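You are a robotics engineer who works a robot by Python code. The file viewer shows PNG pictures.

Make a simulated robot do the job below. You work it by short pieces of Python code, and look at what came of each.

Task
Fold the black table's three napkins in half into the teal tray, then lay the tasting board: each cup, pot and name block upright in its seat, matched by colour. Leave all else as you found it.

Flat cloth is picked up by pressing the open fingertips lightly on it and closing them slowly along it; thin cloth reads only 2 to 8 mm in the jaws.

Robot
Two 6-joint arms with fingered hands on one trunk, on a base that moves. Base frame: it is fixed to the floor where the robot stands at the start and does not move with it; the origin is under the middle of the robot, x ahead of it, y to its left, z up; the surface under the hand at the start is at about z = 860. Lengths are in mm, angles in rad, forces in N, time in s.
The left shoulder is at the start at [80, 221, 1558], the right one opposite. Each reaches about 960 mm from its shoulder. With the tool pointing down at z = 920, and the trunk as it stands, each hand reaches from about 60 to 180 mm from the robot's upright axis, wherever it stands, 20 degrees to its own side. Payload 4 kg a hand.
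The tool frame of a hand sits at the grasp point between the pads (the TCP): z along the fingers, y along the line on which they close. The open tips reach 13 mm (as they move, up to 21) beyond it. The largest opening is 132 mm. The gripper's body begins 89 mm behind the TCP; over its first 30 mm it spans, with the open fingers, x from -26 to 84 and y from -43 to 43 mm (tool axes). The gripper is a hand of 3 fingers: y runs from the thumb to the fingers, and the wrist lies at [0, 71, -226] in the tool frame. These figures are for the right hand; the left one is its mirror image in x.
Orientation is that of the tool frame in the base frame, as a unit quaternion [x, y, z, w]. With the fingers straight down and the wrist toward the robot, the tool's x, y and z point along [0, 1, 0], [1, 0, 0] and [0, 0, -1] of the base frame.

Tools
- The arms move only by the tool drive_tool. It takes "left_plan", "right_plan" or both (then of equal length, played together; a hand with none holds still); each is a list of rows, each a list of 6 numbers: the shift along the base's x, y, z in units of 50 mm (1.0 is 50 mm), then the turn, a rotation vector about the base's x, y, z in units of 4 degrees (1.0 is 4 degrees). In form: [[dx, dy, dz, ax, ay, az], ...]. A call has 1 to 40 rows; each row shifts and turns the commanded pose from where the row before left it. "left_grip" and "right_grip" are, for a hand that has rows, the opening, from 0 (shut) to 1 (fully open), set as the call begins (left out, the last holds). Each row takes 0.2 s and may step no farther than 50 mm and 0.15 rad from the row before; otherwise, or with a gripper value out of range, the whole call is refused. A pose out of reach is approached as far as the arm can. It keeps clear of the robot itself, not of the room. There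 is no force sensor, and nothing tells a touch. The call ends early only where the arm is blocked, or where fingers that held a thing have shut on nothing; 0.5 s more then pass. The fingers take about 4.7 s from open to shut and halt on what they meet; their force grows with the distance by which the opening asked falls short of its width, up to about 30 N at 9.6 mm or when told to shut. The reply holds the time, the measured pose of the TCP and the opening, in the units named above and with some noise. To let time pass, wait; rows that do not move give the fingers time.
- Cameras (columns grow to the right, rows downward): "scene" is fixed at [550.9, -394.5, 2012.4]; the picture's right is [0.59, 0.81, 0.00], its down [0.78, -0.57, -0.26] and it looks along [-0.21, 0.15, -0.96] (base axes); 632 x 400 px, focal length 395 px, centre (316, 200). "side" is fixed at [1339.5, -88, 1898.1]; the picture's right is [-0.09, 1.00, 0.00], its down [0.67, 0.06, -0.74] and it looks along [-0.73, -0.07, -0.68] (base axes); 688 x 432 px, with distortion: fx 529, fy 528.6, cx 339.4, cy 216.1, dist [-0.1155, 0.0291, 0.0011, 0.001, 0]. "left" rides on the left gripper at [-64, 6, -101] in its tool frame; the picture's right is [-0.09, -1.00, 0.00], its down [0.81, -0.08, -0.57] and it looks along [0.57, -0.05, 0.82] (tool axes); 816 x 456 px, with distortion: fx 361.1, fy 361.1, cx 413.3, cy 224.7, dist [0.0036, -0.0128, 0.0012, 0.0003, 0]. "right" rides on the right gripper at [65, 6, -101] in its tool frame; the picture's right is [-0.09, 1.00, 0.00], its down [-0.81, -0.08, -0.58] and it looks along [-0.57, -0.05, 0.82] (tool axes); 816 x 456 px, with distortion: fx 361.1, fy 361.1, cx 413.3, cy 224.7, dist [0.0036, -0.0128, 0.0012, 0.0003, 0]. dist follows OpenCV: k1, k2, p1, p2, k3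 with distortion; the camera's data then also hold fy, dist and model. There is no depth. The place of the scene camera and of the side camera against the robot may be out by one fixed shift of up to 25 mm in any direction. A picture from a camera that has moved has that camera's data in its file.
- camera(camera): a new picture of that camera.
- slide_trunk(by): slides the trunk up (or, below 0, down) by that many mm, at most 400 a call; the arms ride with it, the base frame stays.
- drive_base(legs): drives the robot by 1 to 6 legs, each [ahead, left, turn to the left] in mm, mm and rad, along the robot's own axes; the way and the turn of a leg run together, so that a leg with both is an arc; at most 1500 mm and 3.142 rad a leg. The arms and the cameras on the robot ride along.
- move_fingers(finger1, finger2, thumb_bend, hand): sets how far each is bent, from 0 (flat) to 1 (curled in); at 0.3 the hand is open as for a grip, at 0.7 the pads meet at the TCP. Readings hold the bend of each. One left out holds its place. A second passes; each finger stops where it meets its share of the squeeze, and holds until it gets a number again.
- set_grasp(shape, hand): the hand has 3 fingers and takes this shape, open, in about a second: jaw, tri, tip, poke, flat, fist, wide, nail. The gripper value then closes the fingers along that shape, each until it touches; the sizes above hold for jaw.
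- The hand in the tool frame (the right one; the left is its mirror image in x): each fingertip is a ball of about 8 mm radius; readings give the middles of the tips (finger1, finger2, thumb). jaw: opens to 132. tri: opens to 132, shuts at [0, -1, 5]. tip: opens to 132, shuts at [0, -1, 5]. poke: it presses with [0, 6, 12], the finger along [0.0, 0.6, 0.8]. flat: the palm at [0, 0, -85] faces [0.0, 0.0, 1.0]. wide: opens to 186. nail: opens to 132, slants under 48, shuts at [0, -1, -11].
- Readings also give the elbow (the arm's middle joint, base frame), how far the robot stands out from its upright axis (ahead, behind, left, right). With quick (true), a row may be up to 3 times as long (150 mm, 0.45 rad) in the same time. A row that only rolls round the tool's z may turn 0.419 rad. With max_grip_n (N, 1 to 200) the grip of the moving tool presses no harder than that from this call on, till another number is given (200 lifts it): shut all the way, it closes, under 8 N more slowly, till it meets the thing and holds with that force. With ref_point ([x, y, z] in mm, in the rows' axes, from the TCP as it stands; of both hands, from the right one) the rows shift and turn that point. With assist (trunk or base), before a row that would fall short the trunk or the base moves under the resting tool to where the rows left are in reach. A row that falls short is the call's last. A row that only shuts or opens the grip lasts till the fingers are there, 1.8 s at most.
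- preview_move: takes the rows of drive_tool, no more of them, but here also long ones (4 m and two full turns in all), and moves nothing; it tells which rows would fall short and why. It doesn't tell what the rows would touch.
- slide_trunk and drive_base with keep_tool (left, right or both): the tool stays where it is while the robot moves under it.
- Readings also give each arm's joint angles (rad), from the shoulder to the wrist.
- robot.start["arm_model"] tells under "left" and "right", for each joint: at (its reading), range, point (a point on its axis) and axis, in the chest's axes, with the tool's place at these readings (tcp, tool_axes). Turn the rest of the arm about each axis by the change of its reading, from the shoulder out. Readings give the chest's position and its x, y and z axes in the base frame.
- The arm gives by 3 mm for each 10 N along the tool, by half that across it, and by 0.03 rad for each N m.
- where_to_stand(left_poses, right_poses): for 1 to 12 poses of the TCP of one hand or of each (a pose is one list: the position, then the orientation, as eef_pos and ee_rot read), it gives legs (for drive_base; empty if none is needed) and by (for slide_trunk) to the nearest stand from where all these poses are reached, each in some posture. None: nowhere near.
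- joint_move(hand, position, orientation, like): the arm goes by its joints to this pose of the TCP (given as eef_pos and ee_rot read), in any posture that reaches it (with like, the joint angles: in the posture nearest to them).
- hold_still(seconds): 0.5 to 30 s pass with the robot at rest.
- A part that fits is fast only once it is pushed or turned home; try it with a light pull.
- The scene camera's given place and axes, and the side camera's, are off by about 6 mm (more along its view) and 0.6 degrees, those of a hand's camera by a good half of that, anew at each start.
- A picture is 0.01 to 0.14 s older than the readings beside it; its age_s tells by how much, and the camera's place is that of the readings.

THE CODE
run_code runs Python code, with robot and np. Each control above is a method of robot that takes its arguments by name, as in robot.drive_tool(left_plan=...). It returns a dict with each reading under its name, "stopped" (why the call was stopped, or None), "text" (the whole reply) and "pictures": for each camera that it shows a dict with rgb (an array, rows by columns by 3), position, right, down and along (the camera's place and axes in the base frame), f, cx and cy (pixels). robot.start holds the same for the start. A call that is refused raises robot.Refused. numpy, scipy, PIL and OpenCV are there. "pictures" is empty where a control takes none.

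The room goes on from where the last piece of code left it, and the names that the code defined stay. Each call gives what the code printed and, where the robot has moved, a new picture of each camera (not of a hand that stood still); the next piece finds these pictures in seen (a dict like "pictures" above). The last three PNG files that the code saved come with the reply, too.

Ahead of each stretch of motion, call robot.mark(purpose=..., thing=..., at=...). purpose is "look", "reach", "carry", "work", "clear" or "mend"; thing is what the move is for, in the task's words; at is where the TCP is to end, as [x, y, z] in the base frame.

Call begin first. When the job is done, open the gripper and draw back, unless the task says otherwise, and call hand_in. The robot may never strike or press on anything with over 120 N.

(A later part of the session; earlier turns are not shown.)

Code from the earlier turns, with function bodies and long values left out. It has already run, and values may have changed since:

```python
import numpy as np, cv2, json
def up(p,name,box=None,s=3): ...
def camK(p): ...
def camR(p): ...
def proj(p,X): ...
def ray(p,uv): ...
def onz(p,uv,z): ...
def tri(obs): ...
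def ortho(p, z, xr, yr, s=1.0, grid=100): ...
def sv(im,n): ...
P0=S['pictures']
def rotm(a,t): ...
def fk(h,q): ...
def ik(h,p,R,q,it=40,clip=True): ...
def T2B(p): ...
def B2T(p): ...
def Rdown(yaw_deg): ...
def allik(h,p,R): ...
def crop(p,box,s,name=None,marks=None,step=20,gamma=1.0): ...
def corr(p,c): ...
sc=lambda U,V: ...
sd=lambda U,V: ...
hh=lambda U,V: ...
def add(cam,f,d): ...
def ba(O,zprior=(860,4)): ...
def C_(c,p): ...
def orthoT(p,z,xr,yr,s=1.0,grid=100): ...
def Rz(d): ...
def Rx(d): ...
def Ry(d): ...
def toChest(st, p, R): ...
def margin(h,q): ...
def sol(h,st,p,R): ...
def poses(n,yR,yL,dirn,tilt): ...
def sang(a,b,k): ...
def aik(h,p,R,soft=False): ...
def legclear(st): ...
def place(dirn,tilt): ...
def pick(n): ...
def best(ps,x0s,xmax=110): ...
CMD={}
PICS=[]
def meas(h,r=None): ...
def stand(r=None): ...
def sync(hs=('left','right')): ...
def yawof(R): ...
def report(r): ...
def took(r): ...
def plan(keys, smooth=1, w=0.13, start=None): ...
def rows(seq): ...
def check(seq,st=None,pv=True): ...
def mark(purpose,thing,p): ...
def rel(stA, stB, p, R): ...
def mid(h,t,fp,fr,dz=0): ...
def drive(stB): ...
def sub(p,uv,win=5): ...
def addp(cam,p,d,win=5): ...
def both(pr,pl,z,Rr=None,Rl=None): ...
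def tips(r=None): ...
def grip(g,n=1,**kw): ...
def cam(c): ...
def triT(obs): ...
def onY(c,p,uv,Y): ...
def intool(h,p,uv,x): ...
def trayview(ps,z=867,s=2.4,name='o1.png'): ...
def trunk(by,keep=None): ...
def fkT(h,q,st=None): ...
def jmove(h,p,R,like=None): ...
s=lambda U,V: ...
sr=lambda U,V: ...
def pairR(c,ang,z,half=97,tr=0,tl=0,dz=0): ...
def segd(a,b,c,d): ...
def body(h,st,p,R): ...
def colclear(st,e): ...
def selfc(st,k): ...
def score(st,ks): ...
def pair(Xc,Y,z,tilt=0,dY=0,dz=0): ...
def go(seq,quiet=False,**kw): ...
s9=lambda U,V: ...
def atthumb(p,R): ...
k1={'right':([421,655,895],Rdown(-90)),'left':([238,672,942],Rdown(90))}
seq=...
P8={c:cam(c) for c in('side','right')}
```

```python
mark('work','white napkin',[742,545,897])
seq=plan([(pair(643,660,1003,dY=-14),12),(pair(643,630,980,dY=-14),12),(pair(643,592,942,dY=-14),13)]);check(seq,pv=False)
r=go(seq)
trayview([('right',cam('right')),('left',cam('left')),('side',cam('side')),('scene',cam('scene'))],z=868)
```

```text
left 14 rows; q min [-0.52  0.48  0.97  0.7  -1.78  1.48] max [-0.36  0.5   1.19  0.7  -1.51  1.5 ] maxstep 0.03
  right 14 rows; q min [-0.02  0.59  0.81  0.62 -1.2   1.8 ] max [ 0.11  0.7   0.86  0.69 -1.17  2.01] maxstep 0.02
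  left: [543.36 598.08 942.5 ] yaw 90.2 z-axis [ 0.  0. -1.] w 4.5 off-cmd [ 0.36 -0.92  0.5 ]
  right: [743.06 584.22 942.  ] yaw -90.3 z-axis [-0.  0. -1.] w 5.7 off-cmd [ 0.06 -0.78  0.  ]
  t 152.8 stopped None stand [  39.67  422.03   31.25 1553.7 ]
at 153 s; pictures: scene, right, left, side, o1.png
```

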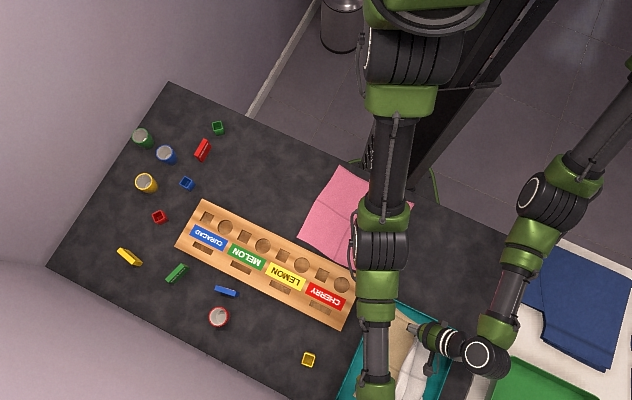

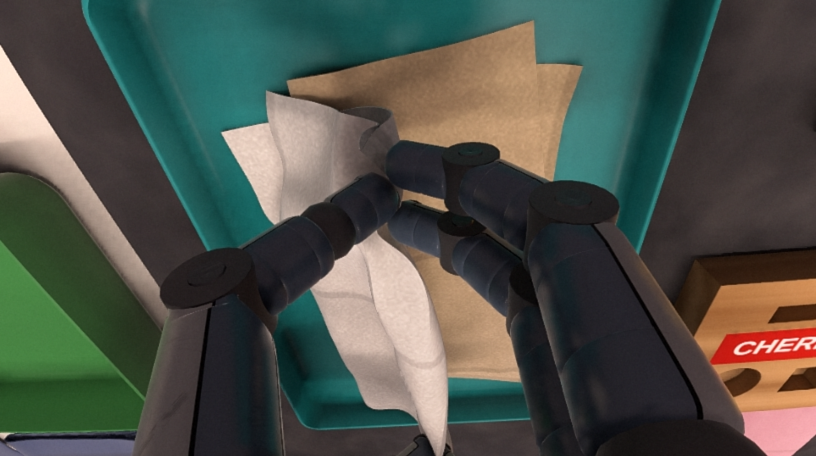

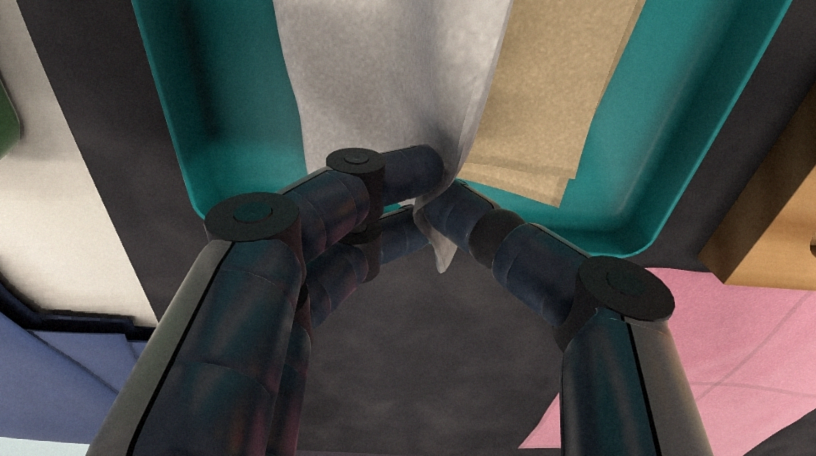

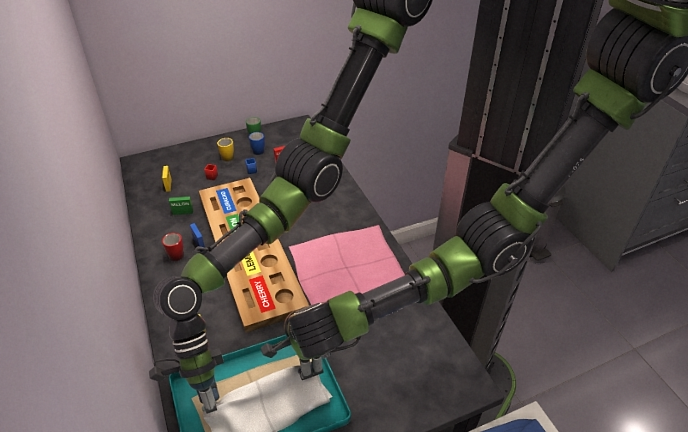

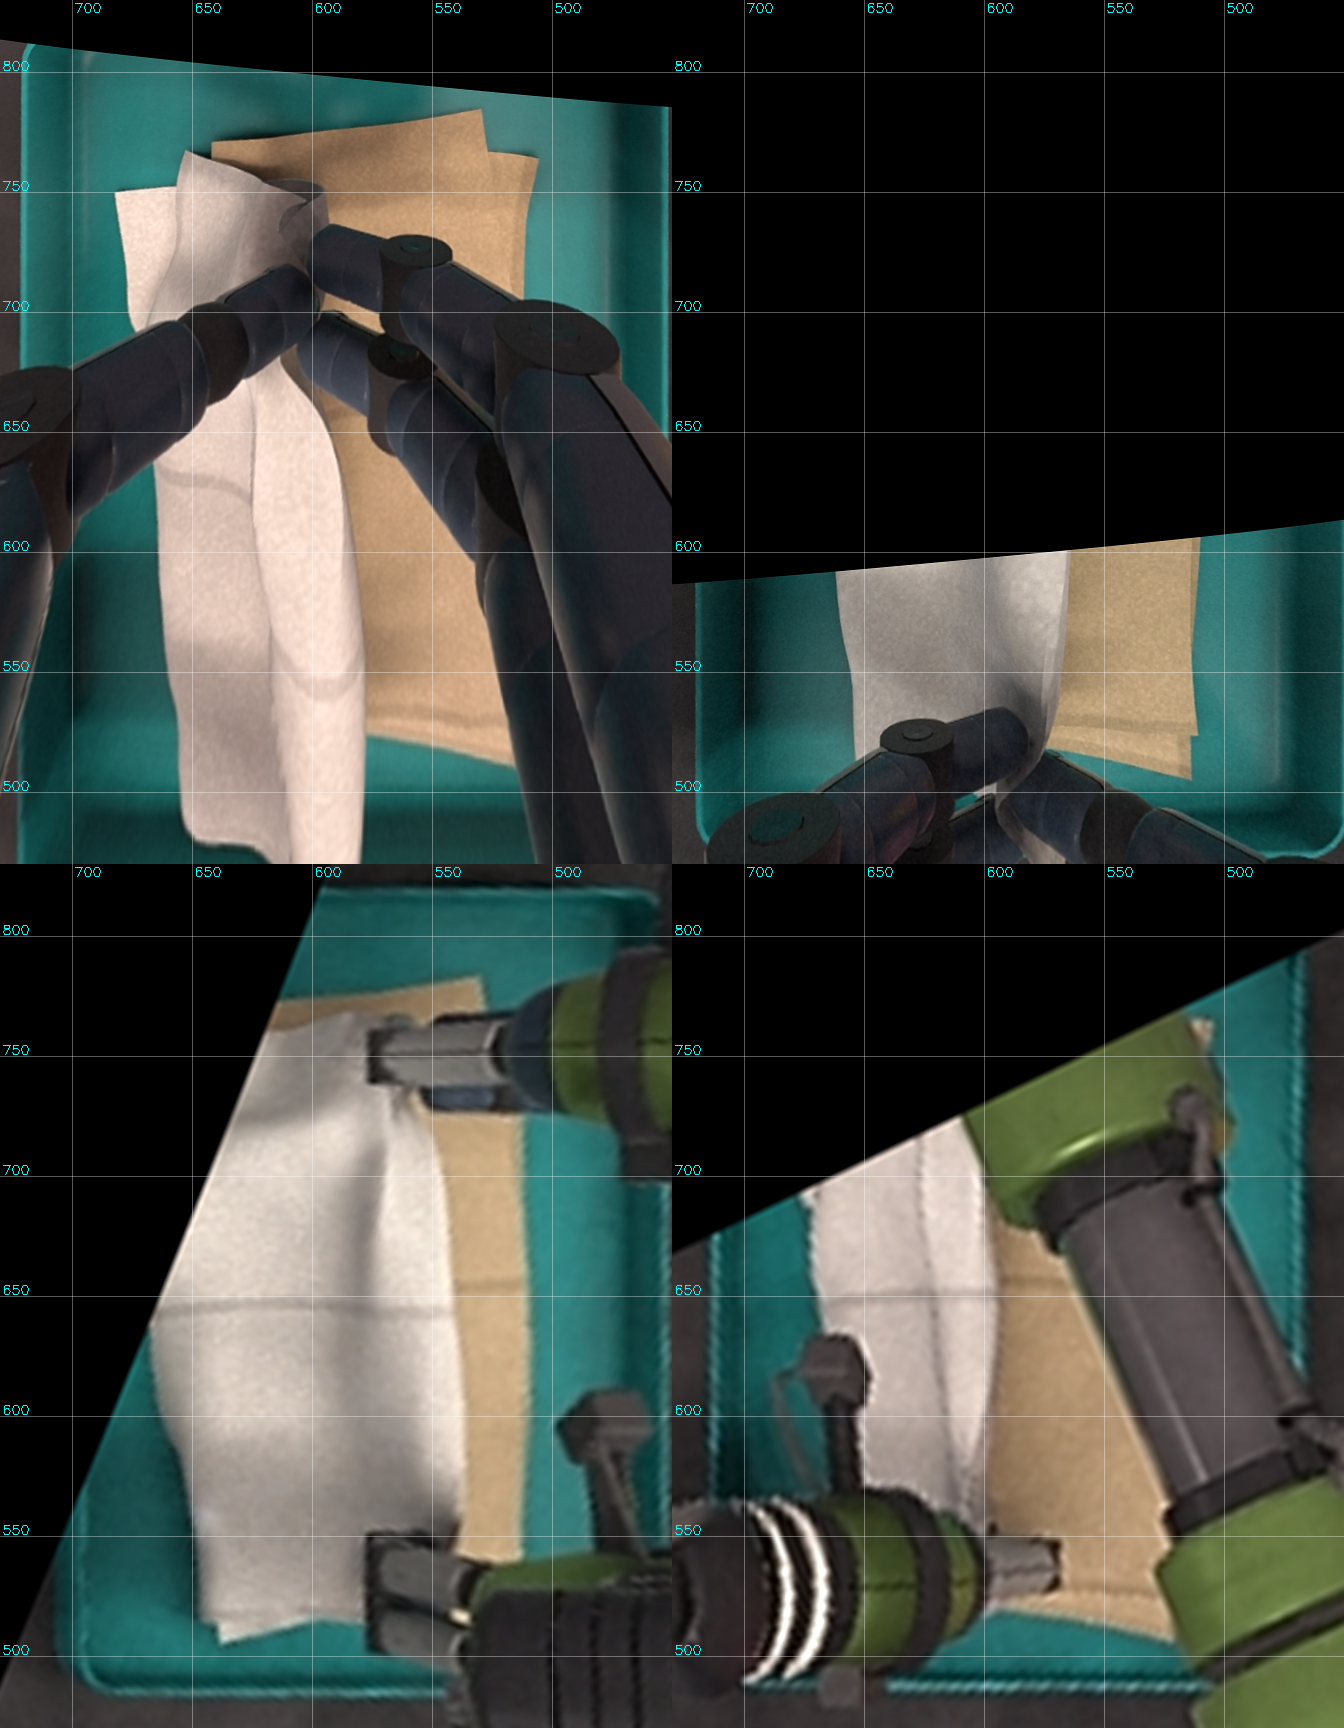

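```python
def rl(yr,zr,yl,zl,xr=742,xl=544): return {'right':([xr,yr,zr],Rdown(-90)),'left':([xl,yl,zl],Rdown(90))}
seq=plan([(rl(640,992,628,972),16),(rl(650,982,628,970),8),(rl(650,958,614,956),9)]);check(seq,pv=False)
r=go(seq)
trayview([('right',cam('right')),('side',cam('side'))],z=868)
```

```text
left 12 rows; q min [-0.52  0.49  0.97  0.7  -1.61  1.48] max [-0.46  0.5   1.07  0.7  -1.51  1.5 ] maxstep 0.02
  right 12 rows; q min [ 0.02  0.59  0.64  0.65 -1.19  1.8 ] max [ 0.11  0.71  0.86  0.69 -1.07  1.93] maxstep 0.05
  left: [544.24 613.9  957.2 ] yaw 90.2 z-axis [ 0.  0. -1.] w 4.5 off-cmd [ 0.24 -0.1   1.2 ]
  right: [741.97 649.24 958.3 ] yaw -90.3 z-axis [-0.  0. -1.] w 5.7 off-cmd [-0.03 -0.76  0.3 ]
  t 155.8 stopped None stand [  39.67  422.03   31.25 1553.7 ]
at 156 s; pictures: scene, right, left, side, o1.png
```

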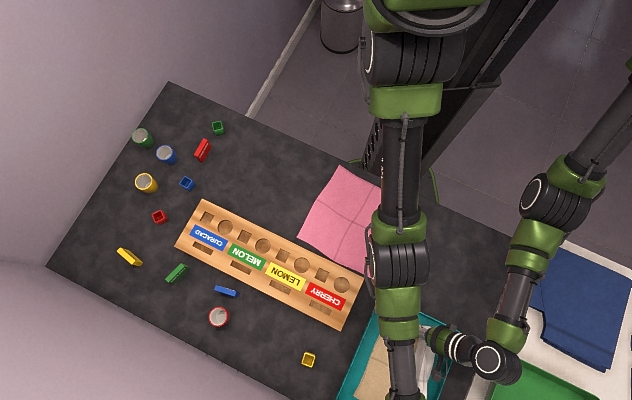

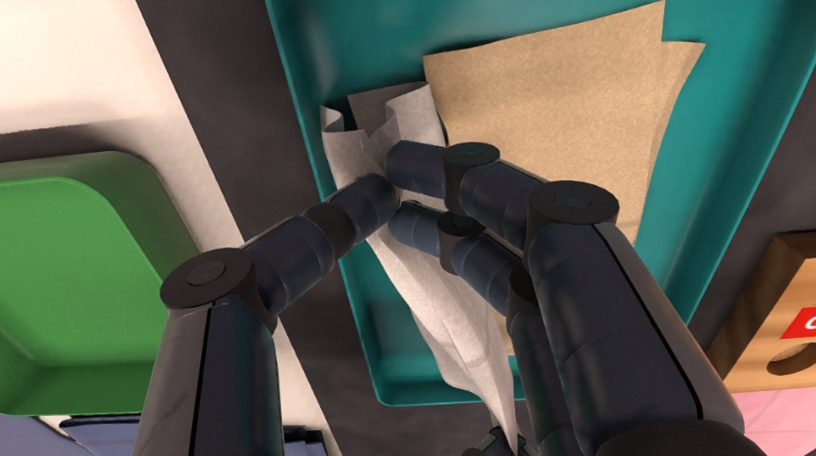

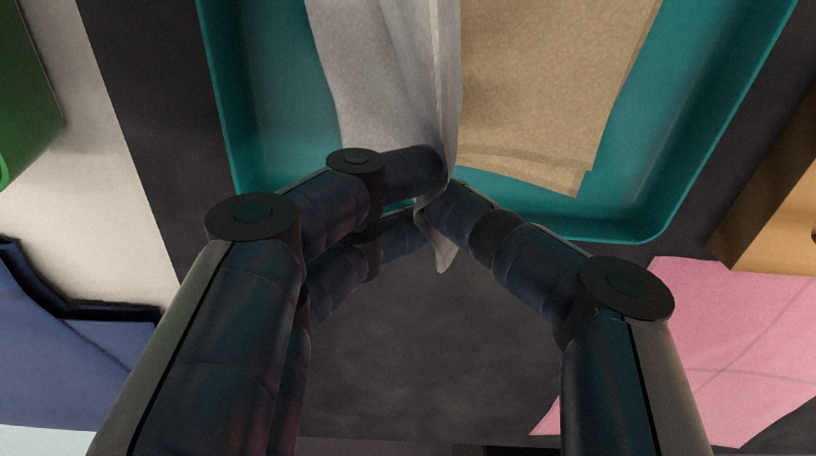

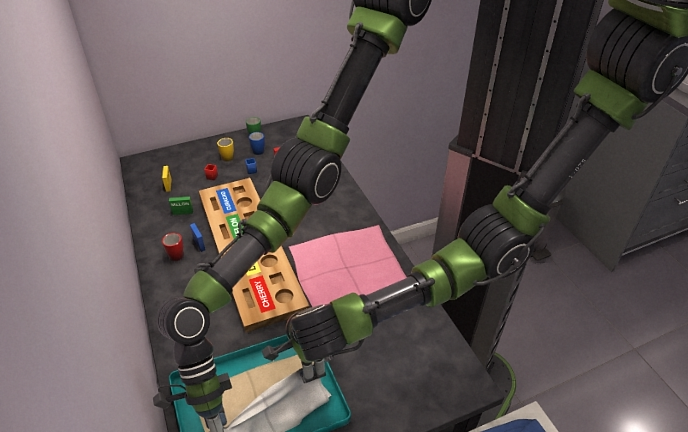

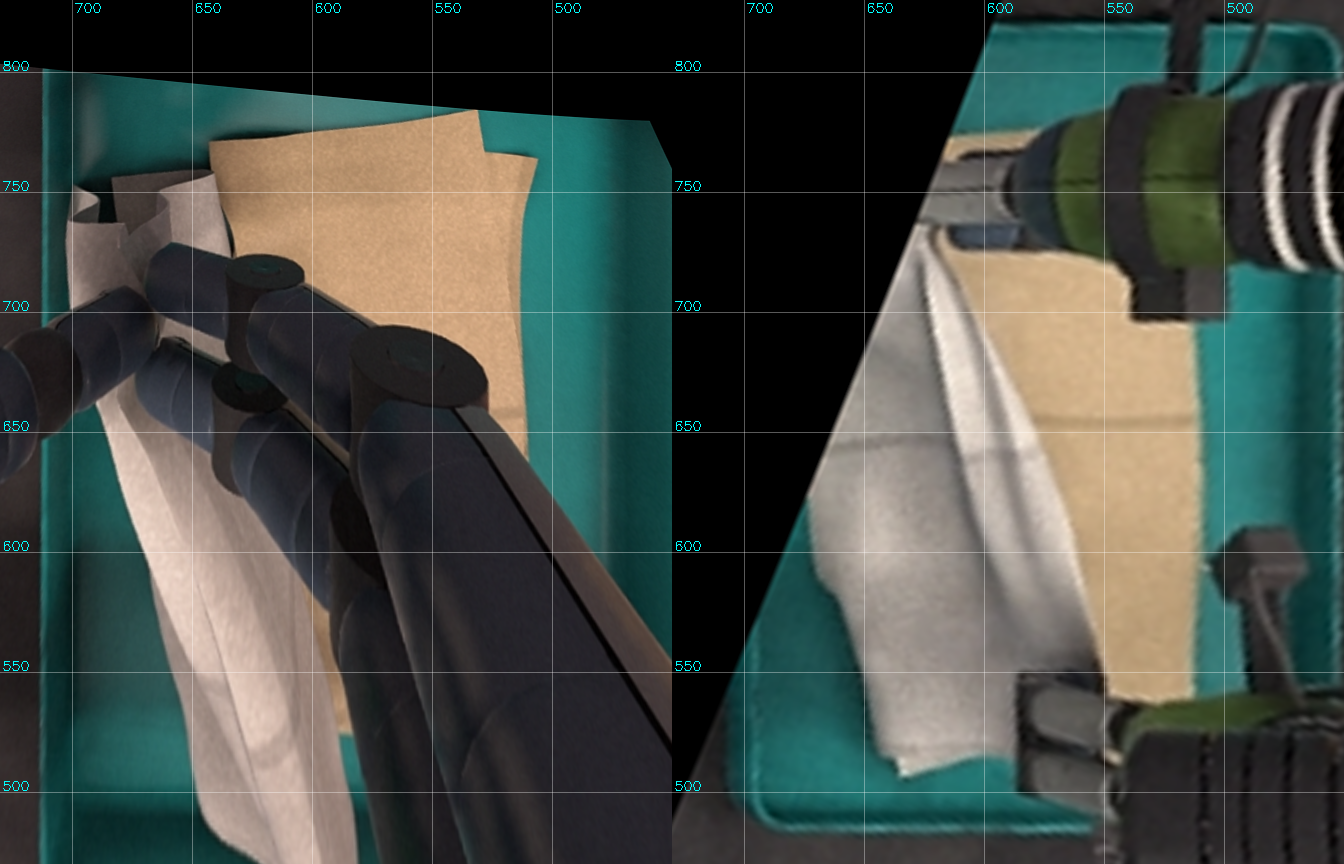

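```python
seq=plan([(rl(620,936,592,934),12),(rl(584,899,560,899,741,545),12)]);check(seq,pv=False)
r=go(seq)
trayview([('right',cam('right')),('left',cam('left')),('side',cam('side')),('scene',cam('scene'))],z=868)
```

```text
left 11 rows; q min [-0.59  0.49  0.72  0.7  -1.56  1.41] max [-0.49  0.56  1.02  0.72 -1.33  1.49] maxstep 0.04
  right 11 rows; q min [ 0.02  0.67  0.53  0.69 -1.07  1.65] max [ 0.11  0.71  0.64  0.76 -1.01  1.85] maxstep 0.03
  left: [545.52 559.08 899.5 ] yaw 90.2 z-axis [ 0.  0. -1.] w 4.5 off-cmd [ 0.52 -0.92  0.5 ]
  right: [741.02 582.92 899.  ] yaw -90.3 z-axis [-0.  0. -1.] w 5.7 off-cmd [ 0.02 -1.08  0.  ]
  t 159.1 stopped None stand [  39.67  422.03   31.25 1553.7 ]
at 159 s; pictures: scene, right, left, side, o1.png
```

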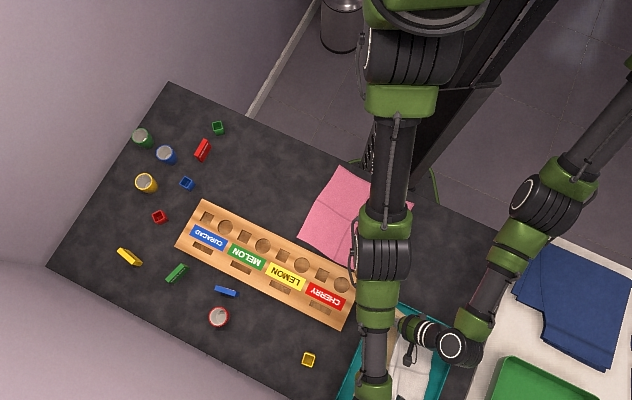

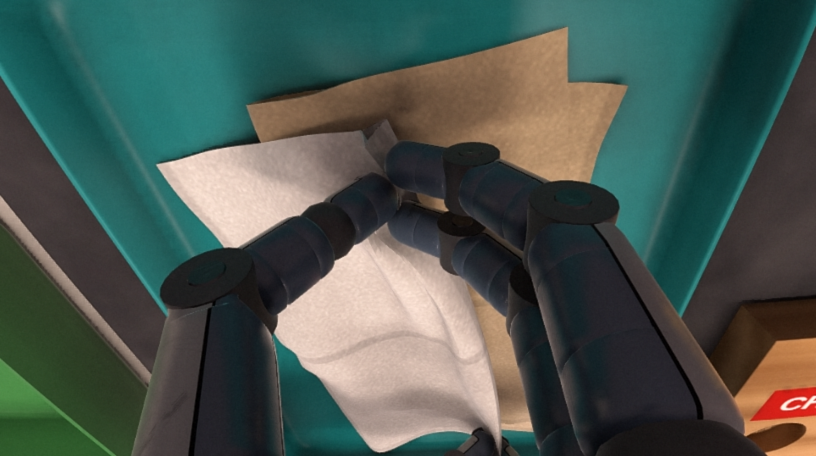

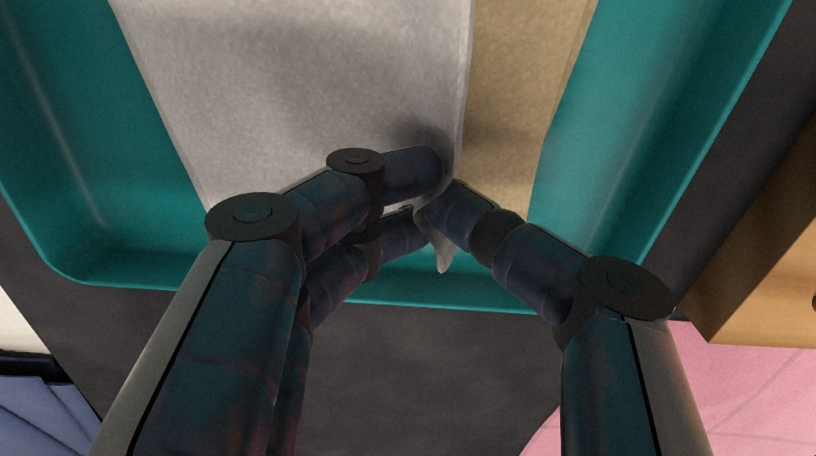

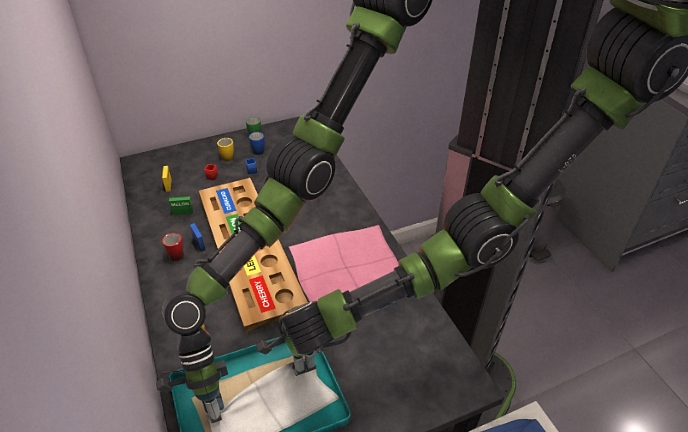

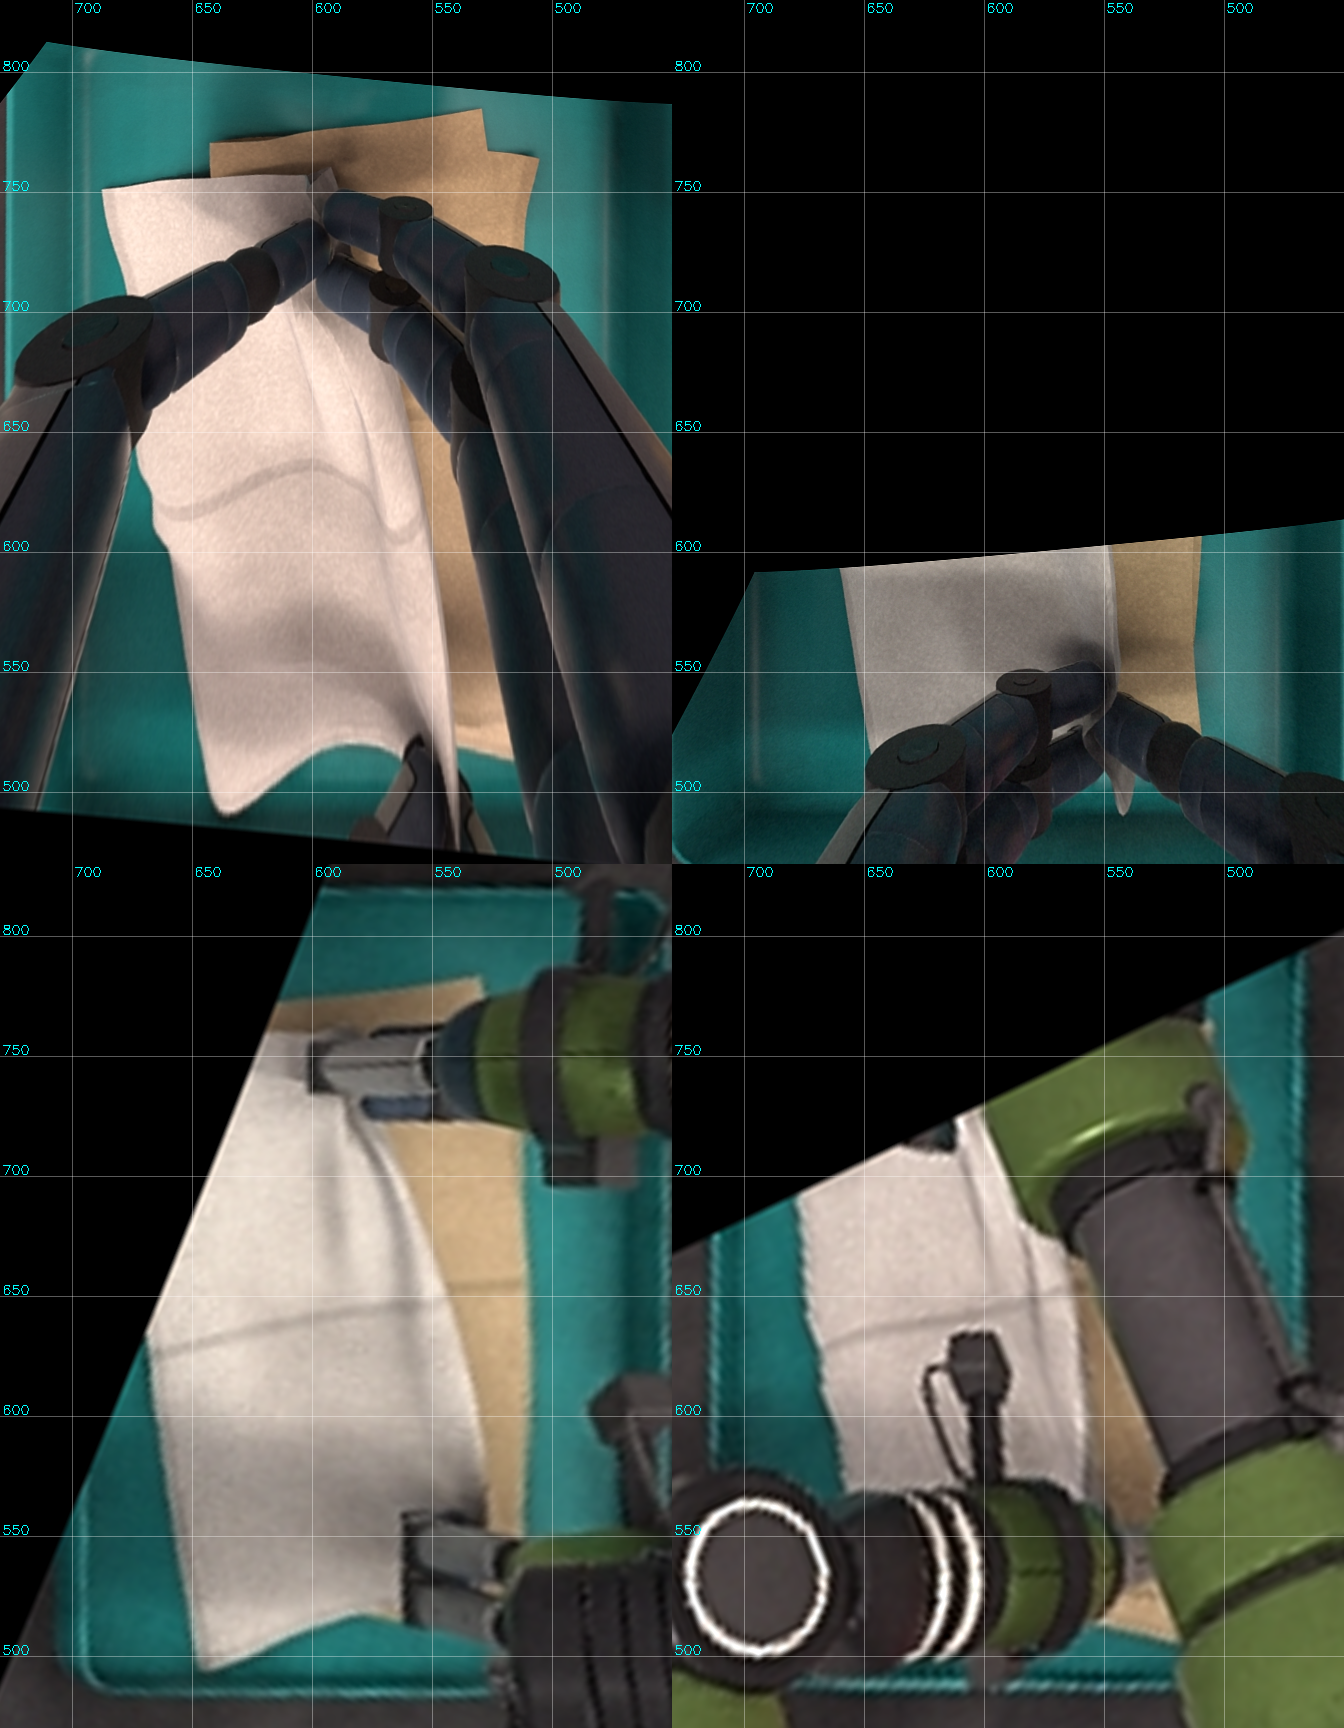

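```python
import inspect
print(meas('left'), meas('right'), stand())
```

```text
(array([545.52, 559.08, 899.5 ]), array([[-1., -0.,  0.],
       [-0.,  1.,  0.],
       [-0.,  0., -1.]])) (array([741.02, 582.92, 899.  ]), array([[ 1.  , -0.01, -0.  ],
       [-0.01, -1.  ,  0.  ],
       [-0.  , -0.  , -1.  ]])) [  39.67  422.03   31.25 1553.7 ]
at 159 s; pictures: none, as the robot has not moved
```

```python
print(CMD)
pr,Rr=CMD['right'];pl,Rl=CMD['left']
mark('clear','white napkin',[pr[0],pr[1]-12,990])
s=plan([({'right':(pr,Rr),'left':(pl,Rl)},-2),({'right':(pr+[0,-10,4],Rr),'left':(pl+[0,-10,4],Rl)},-4),({'right':(pr+[0,-14,30],Rr),'left':(pl+[0,-14,30],Rl)},-3),({'right':([pr[0],pr[1]-20,990],Rr),'left':([pl[0],pl[1]-20,990],Rl)},25)])
check(s)
```

```text
{'left': (array([545., 560., 899.]), array([[-1.,  0.,  0.],
       [ 0.,  1.,  0.],
       [ 0.,  0., -1.]])), 'right': (array([741., 584., 899.]), array([[ 1.,  0.,  0.],
       [ 0., -1.,  0.],
       [ 0.,  0., -1.]]))}
  left 14 rows; q min [-0.62  0.48  0.72  0.7  -1.55  1.41] max [-0.59  0.56  1.13  0.72 -1.33  1.66] maxstep 0.08
  right 14 rows; q min [ 0.11  0.51  0.53  0.65 -1.34  1.65] max [ 0.15  0.67  1.08  0.76 -1.01  1.9 ] maxstep 0.09
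every row is in reach
left fingertips at the last pose, as now bent (base frame): [[738.0, -241.0, 988.0], [726.0, -219.0, 988.0], [721.0, -236.0, 989.0]]
right fingertips at the last pose, as now bent (base frame): [[851.0, -402.0, 989.0], [841.0, -380.0, 988.0], [857.0, -386.0, 989.0]]
at 159 s; pictures: scene, side
```

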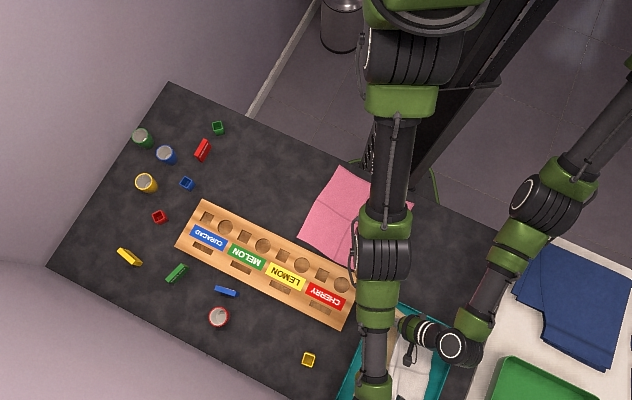

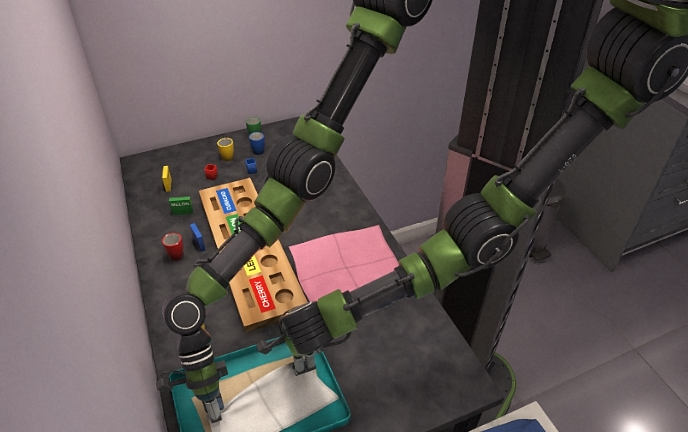

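```python
r=go(s,left_grip=36/132,right_grip=36/132,max_grip_n=200)
P10={c:cam(c) for c in ['scene','side','left','right']}
trayview([('side',P10['side']),('left',P10['left']),('right',P10['right']),('scene',P10['scene'])],z=869)
```

```text
left: [544.99 539.   990.7 ] yaw 90.2 z-axis [ 0.  0. -1.] w 35.7 off-cmd [-0.01 -1.    0.7 ]
  right: [740.76 562.71 990.2 ] yaw -90.3 z-axis [-0.  0. -1.] w 35.7 off-cmd [-0.24 -1.29  0.2 ]
  t 164.2 stopped None stand [  39.67  422.03   31.25 1553.7 ]
at 164 s; pictures: scene, right, left, side, o1.png
```

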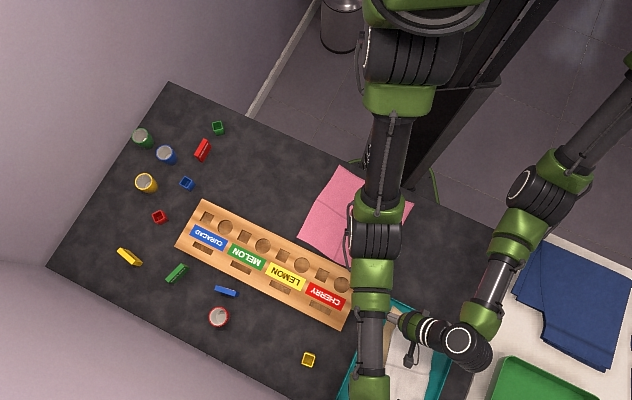

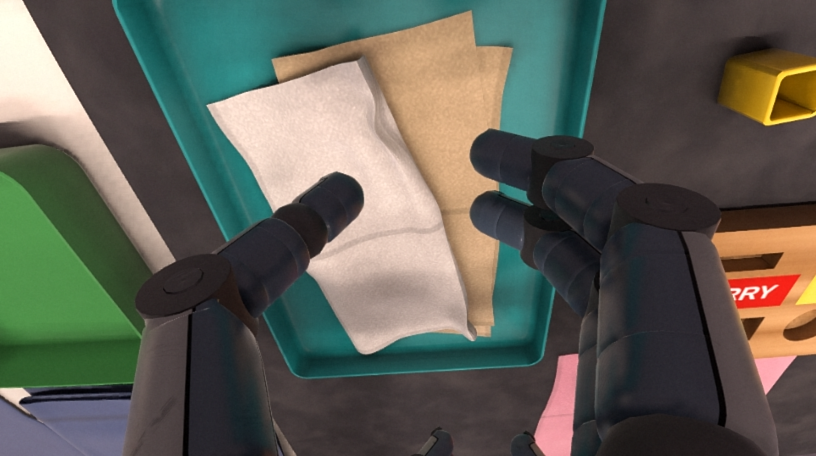

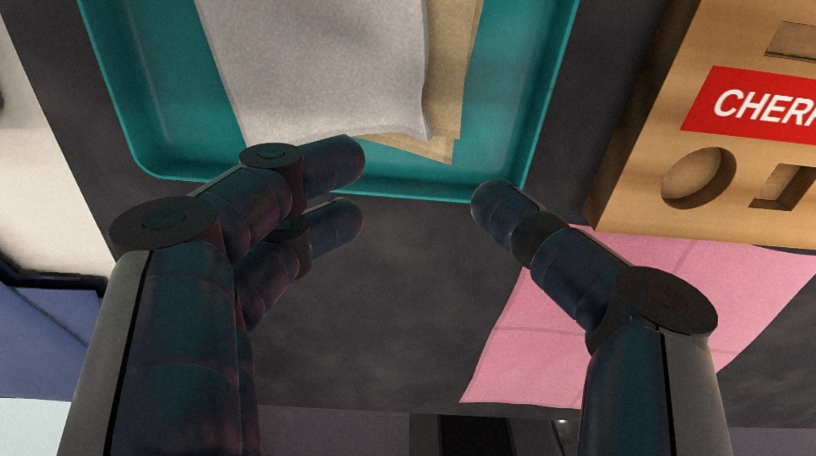

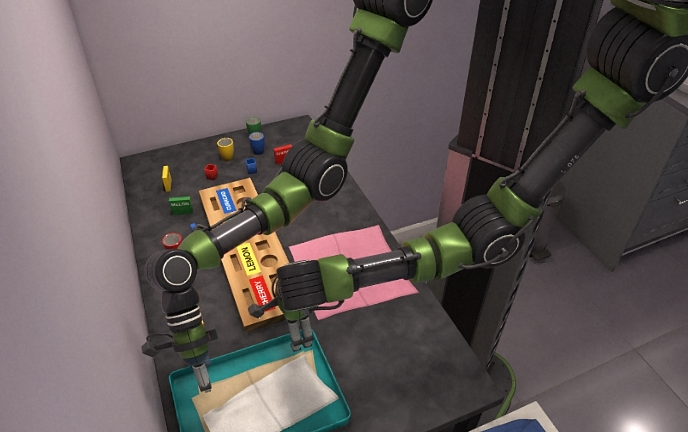

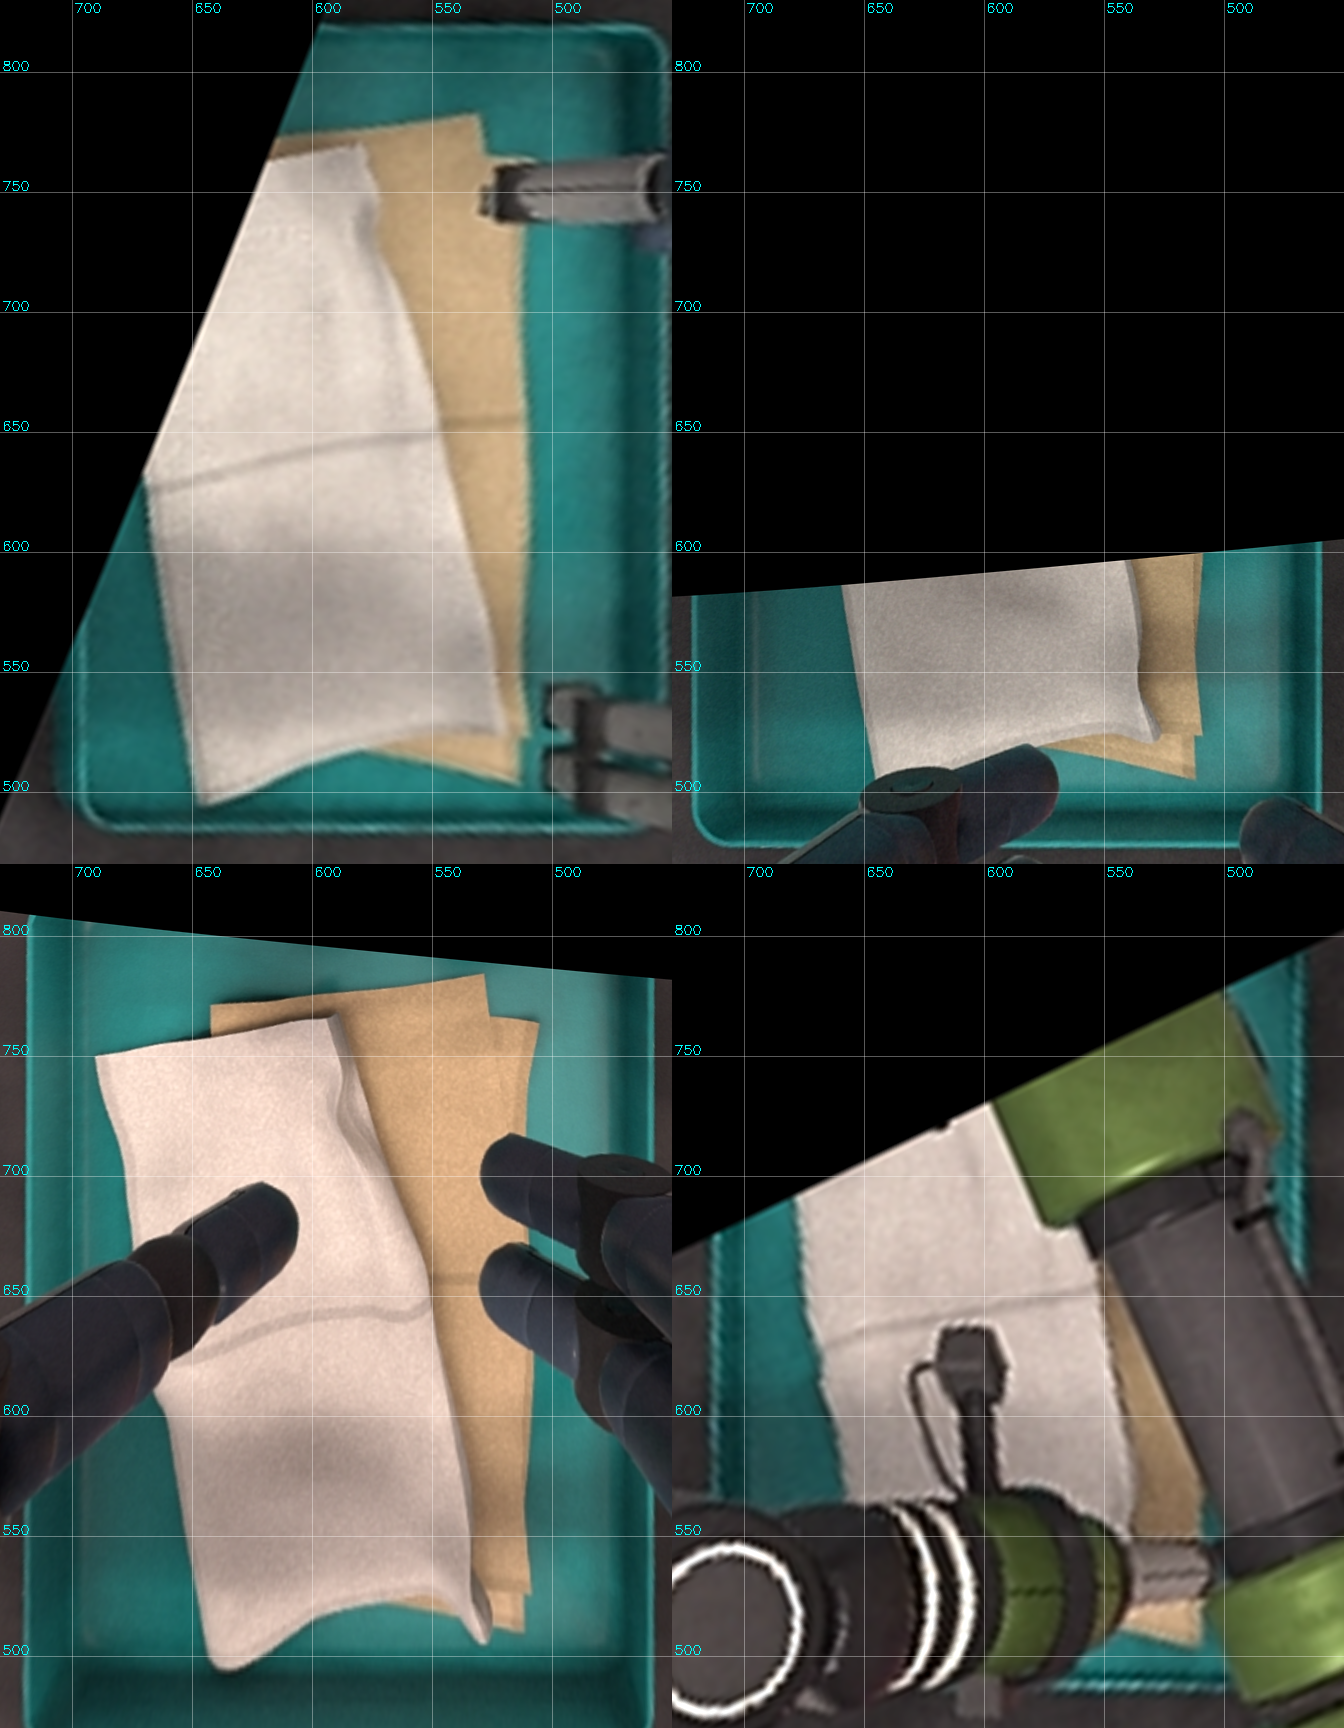

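```python
crop(P10['right'],(180,0,540,380),3,'a.png')
crop(P10['side'],(160,320,360,432),6,'b.png')
crop(P10['left'],(150,0,520,220),3,'c.png')
```

```text
at 164 s; pictures: a.png, b.png, c.png
```

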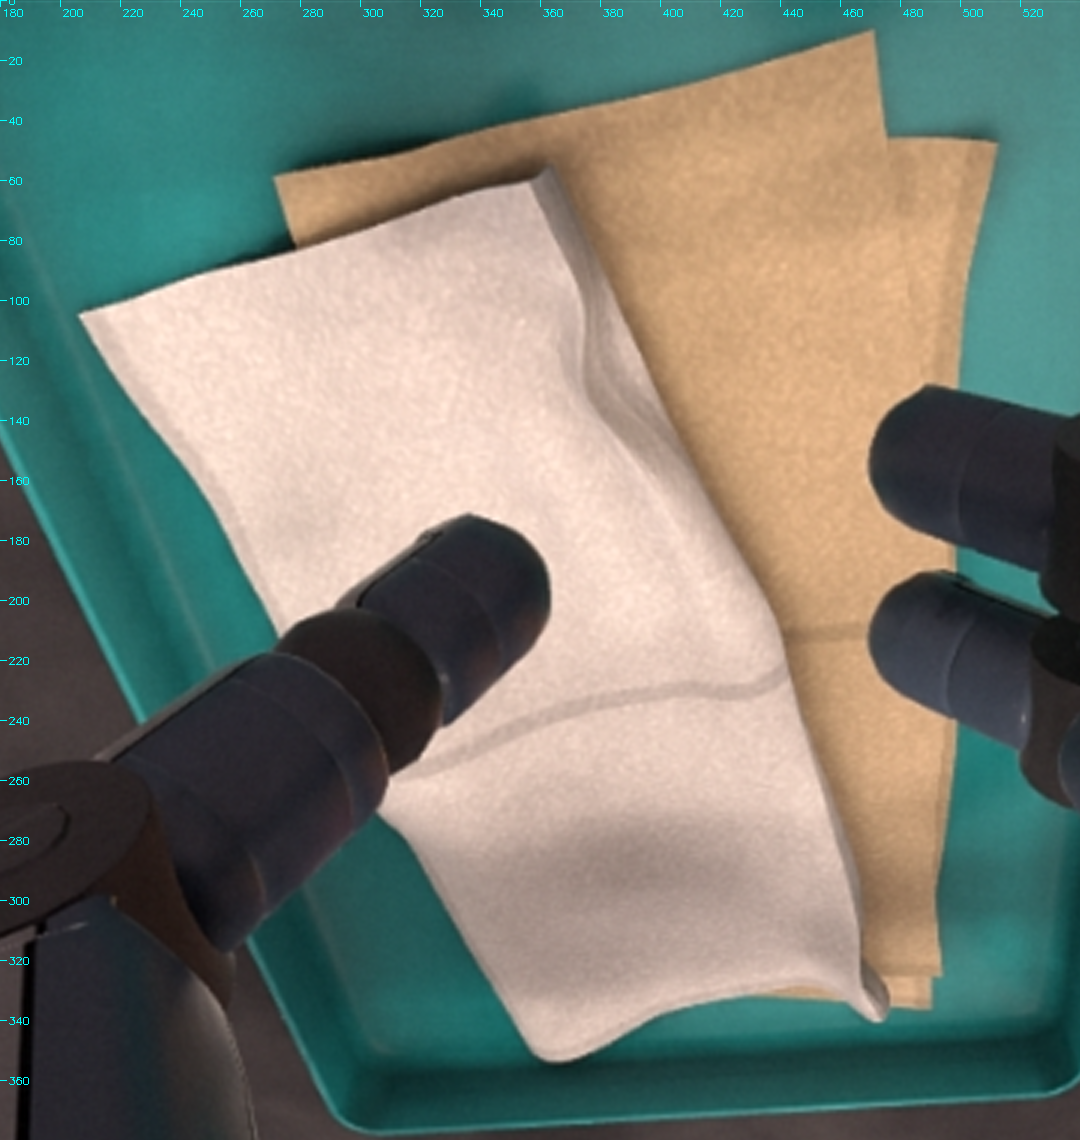

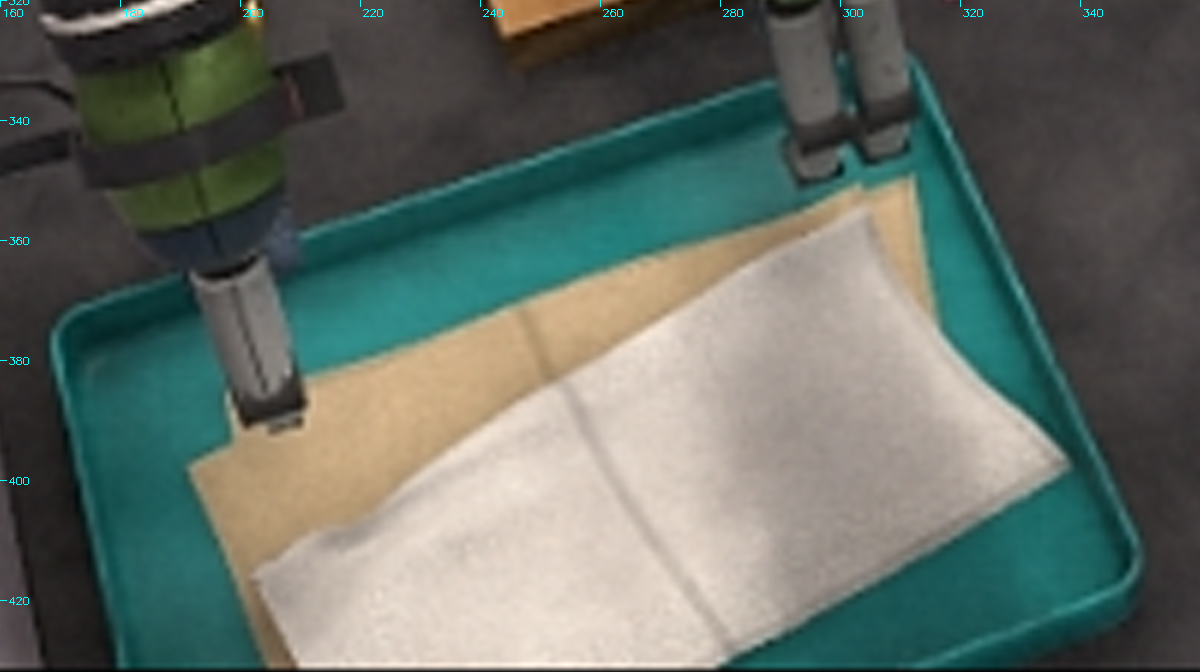

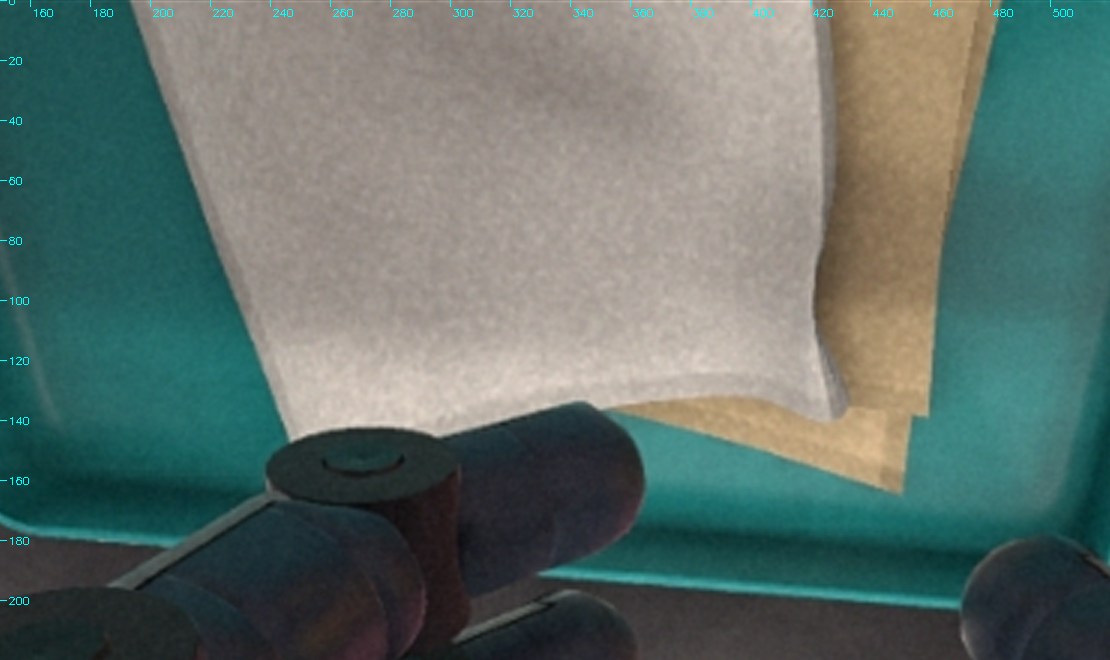

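```python
for i,(c,p,L) in enumerate(PICS[-24:]): print(len(PICS)-24+i,c,L.get('time',L.get('t')), end='; ')
ims=[]
for i in range(len(PICS)-20,len(PICS)-4):
    c,p,L=PICS[i]
    im=cv2.resize(np.ascontiguousarray(p['rgb']).astype(np.uint8),(544,320));cv2.putText(im,f'{i} {c}',(5,20),0,.6,(255,255,0),2);ims.append(im)
sv(np.vstack([np.hstack(ims[i:i+4]) for i in range(0,16,4)]),'a.png')
sv(orthoT(C_('scene',P0['scene']),860.5,(150,850),(-100,800),1.4,50),'b.png')
```

```text
48 right 122.6; 49 side 122.6; 50 right 126.1; 51 side 126.1; 52 right 129.7; 53 right 137.4; 54 side 144.5; 55 right 144.5; 56 side 149.2; 57 right 149.2; 58 right 152.8; 59 left 152.8; 60 side 152.8; 61 scene 152.8; 62 right 155.8; 63 side 155.8; 64 right 159.1; 65 left 159.1; 66 side 159.1; 67 scene 159.1; 68 scene 164.2; 69 side 164.2; 70 left 164.2; 71 right 164.2;
at 164 s; pictures: b.png
```

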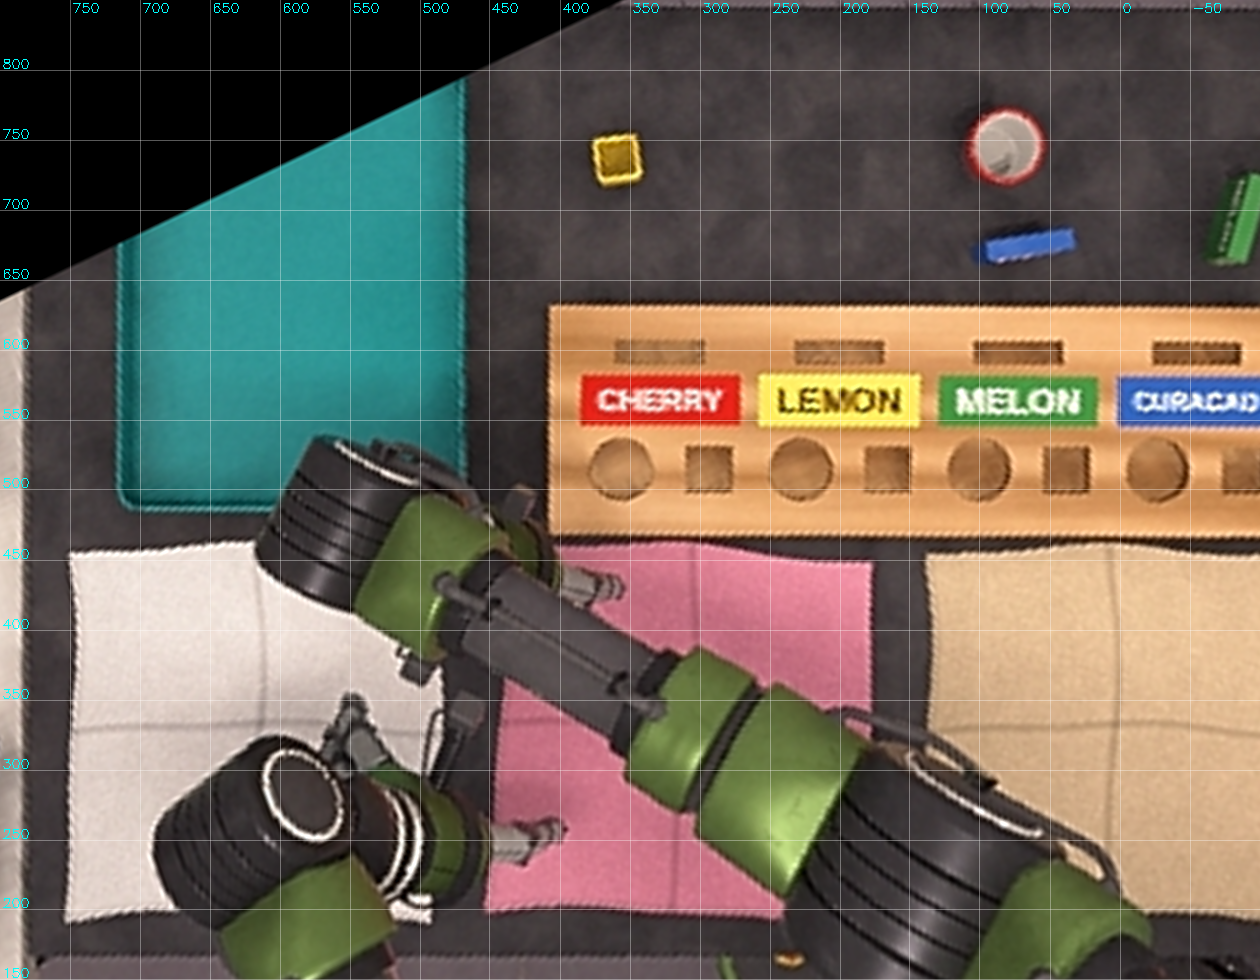

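```python
def gal(ids,name,w=816,h=456):
    ims=[]
    for i in ids:
        c,p,L=PICS[i]
        im=cv2.resize(np.ascontiguousarray(p['rgb']).astype(np.uint8),(w,h));cv2.putText(im,f'{i} {c}',(5,20),0,.6,(255,255,0),2);ims.append(im)
    sv(np.vstack([np.hstack(ims[i:i+2]) for i in range(0,len(ims),2)]),name)
gal([57,58,62,64],'a.png');gal([59,65,60,63],'b.png')
```

```text
at 164 s; pictures: a.png, b.png
```

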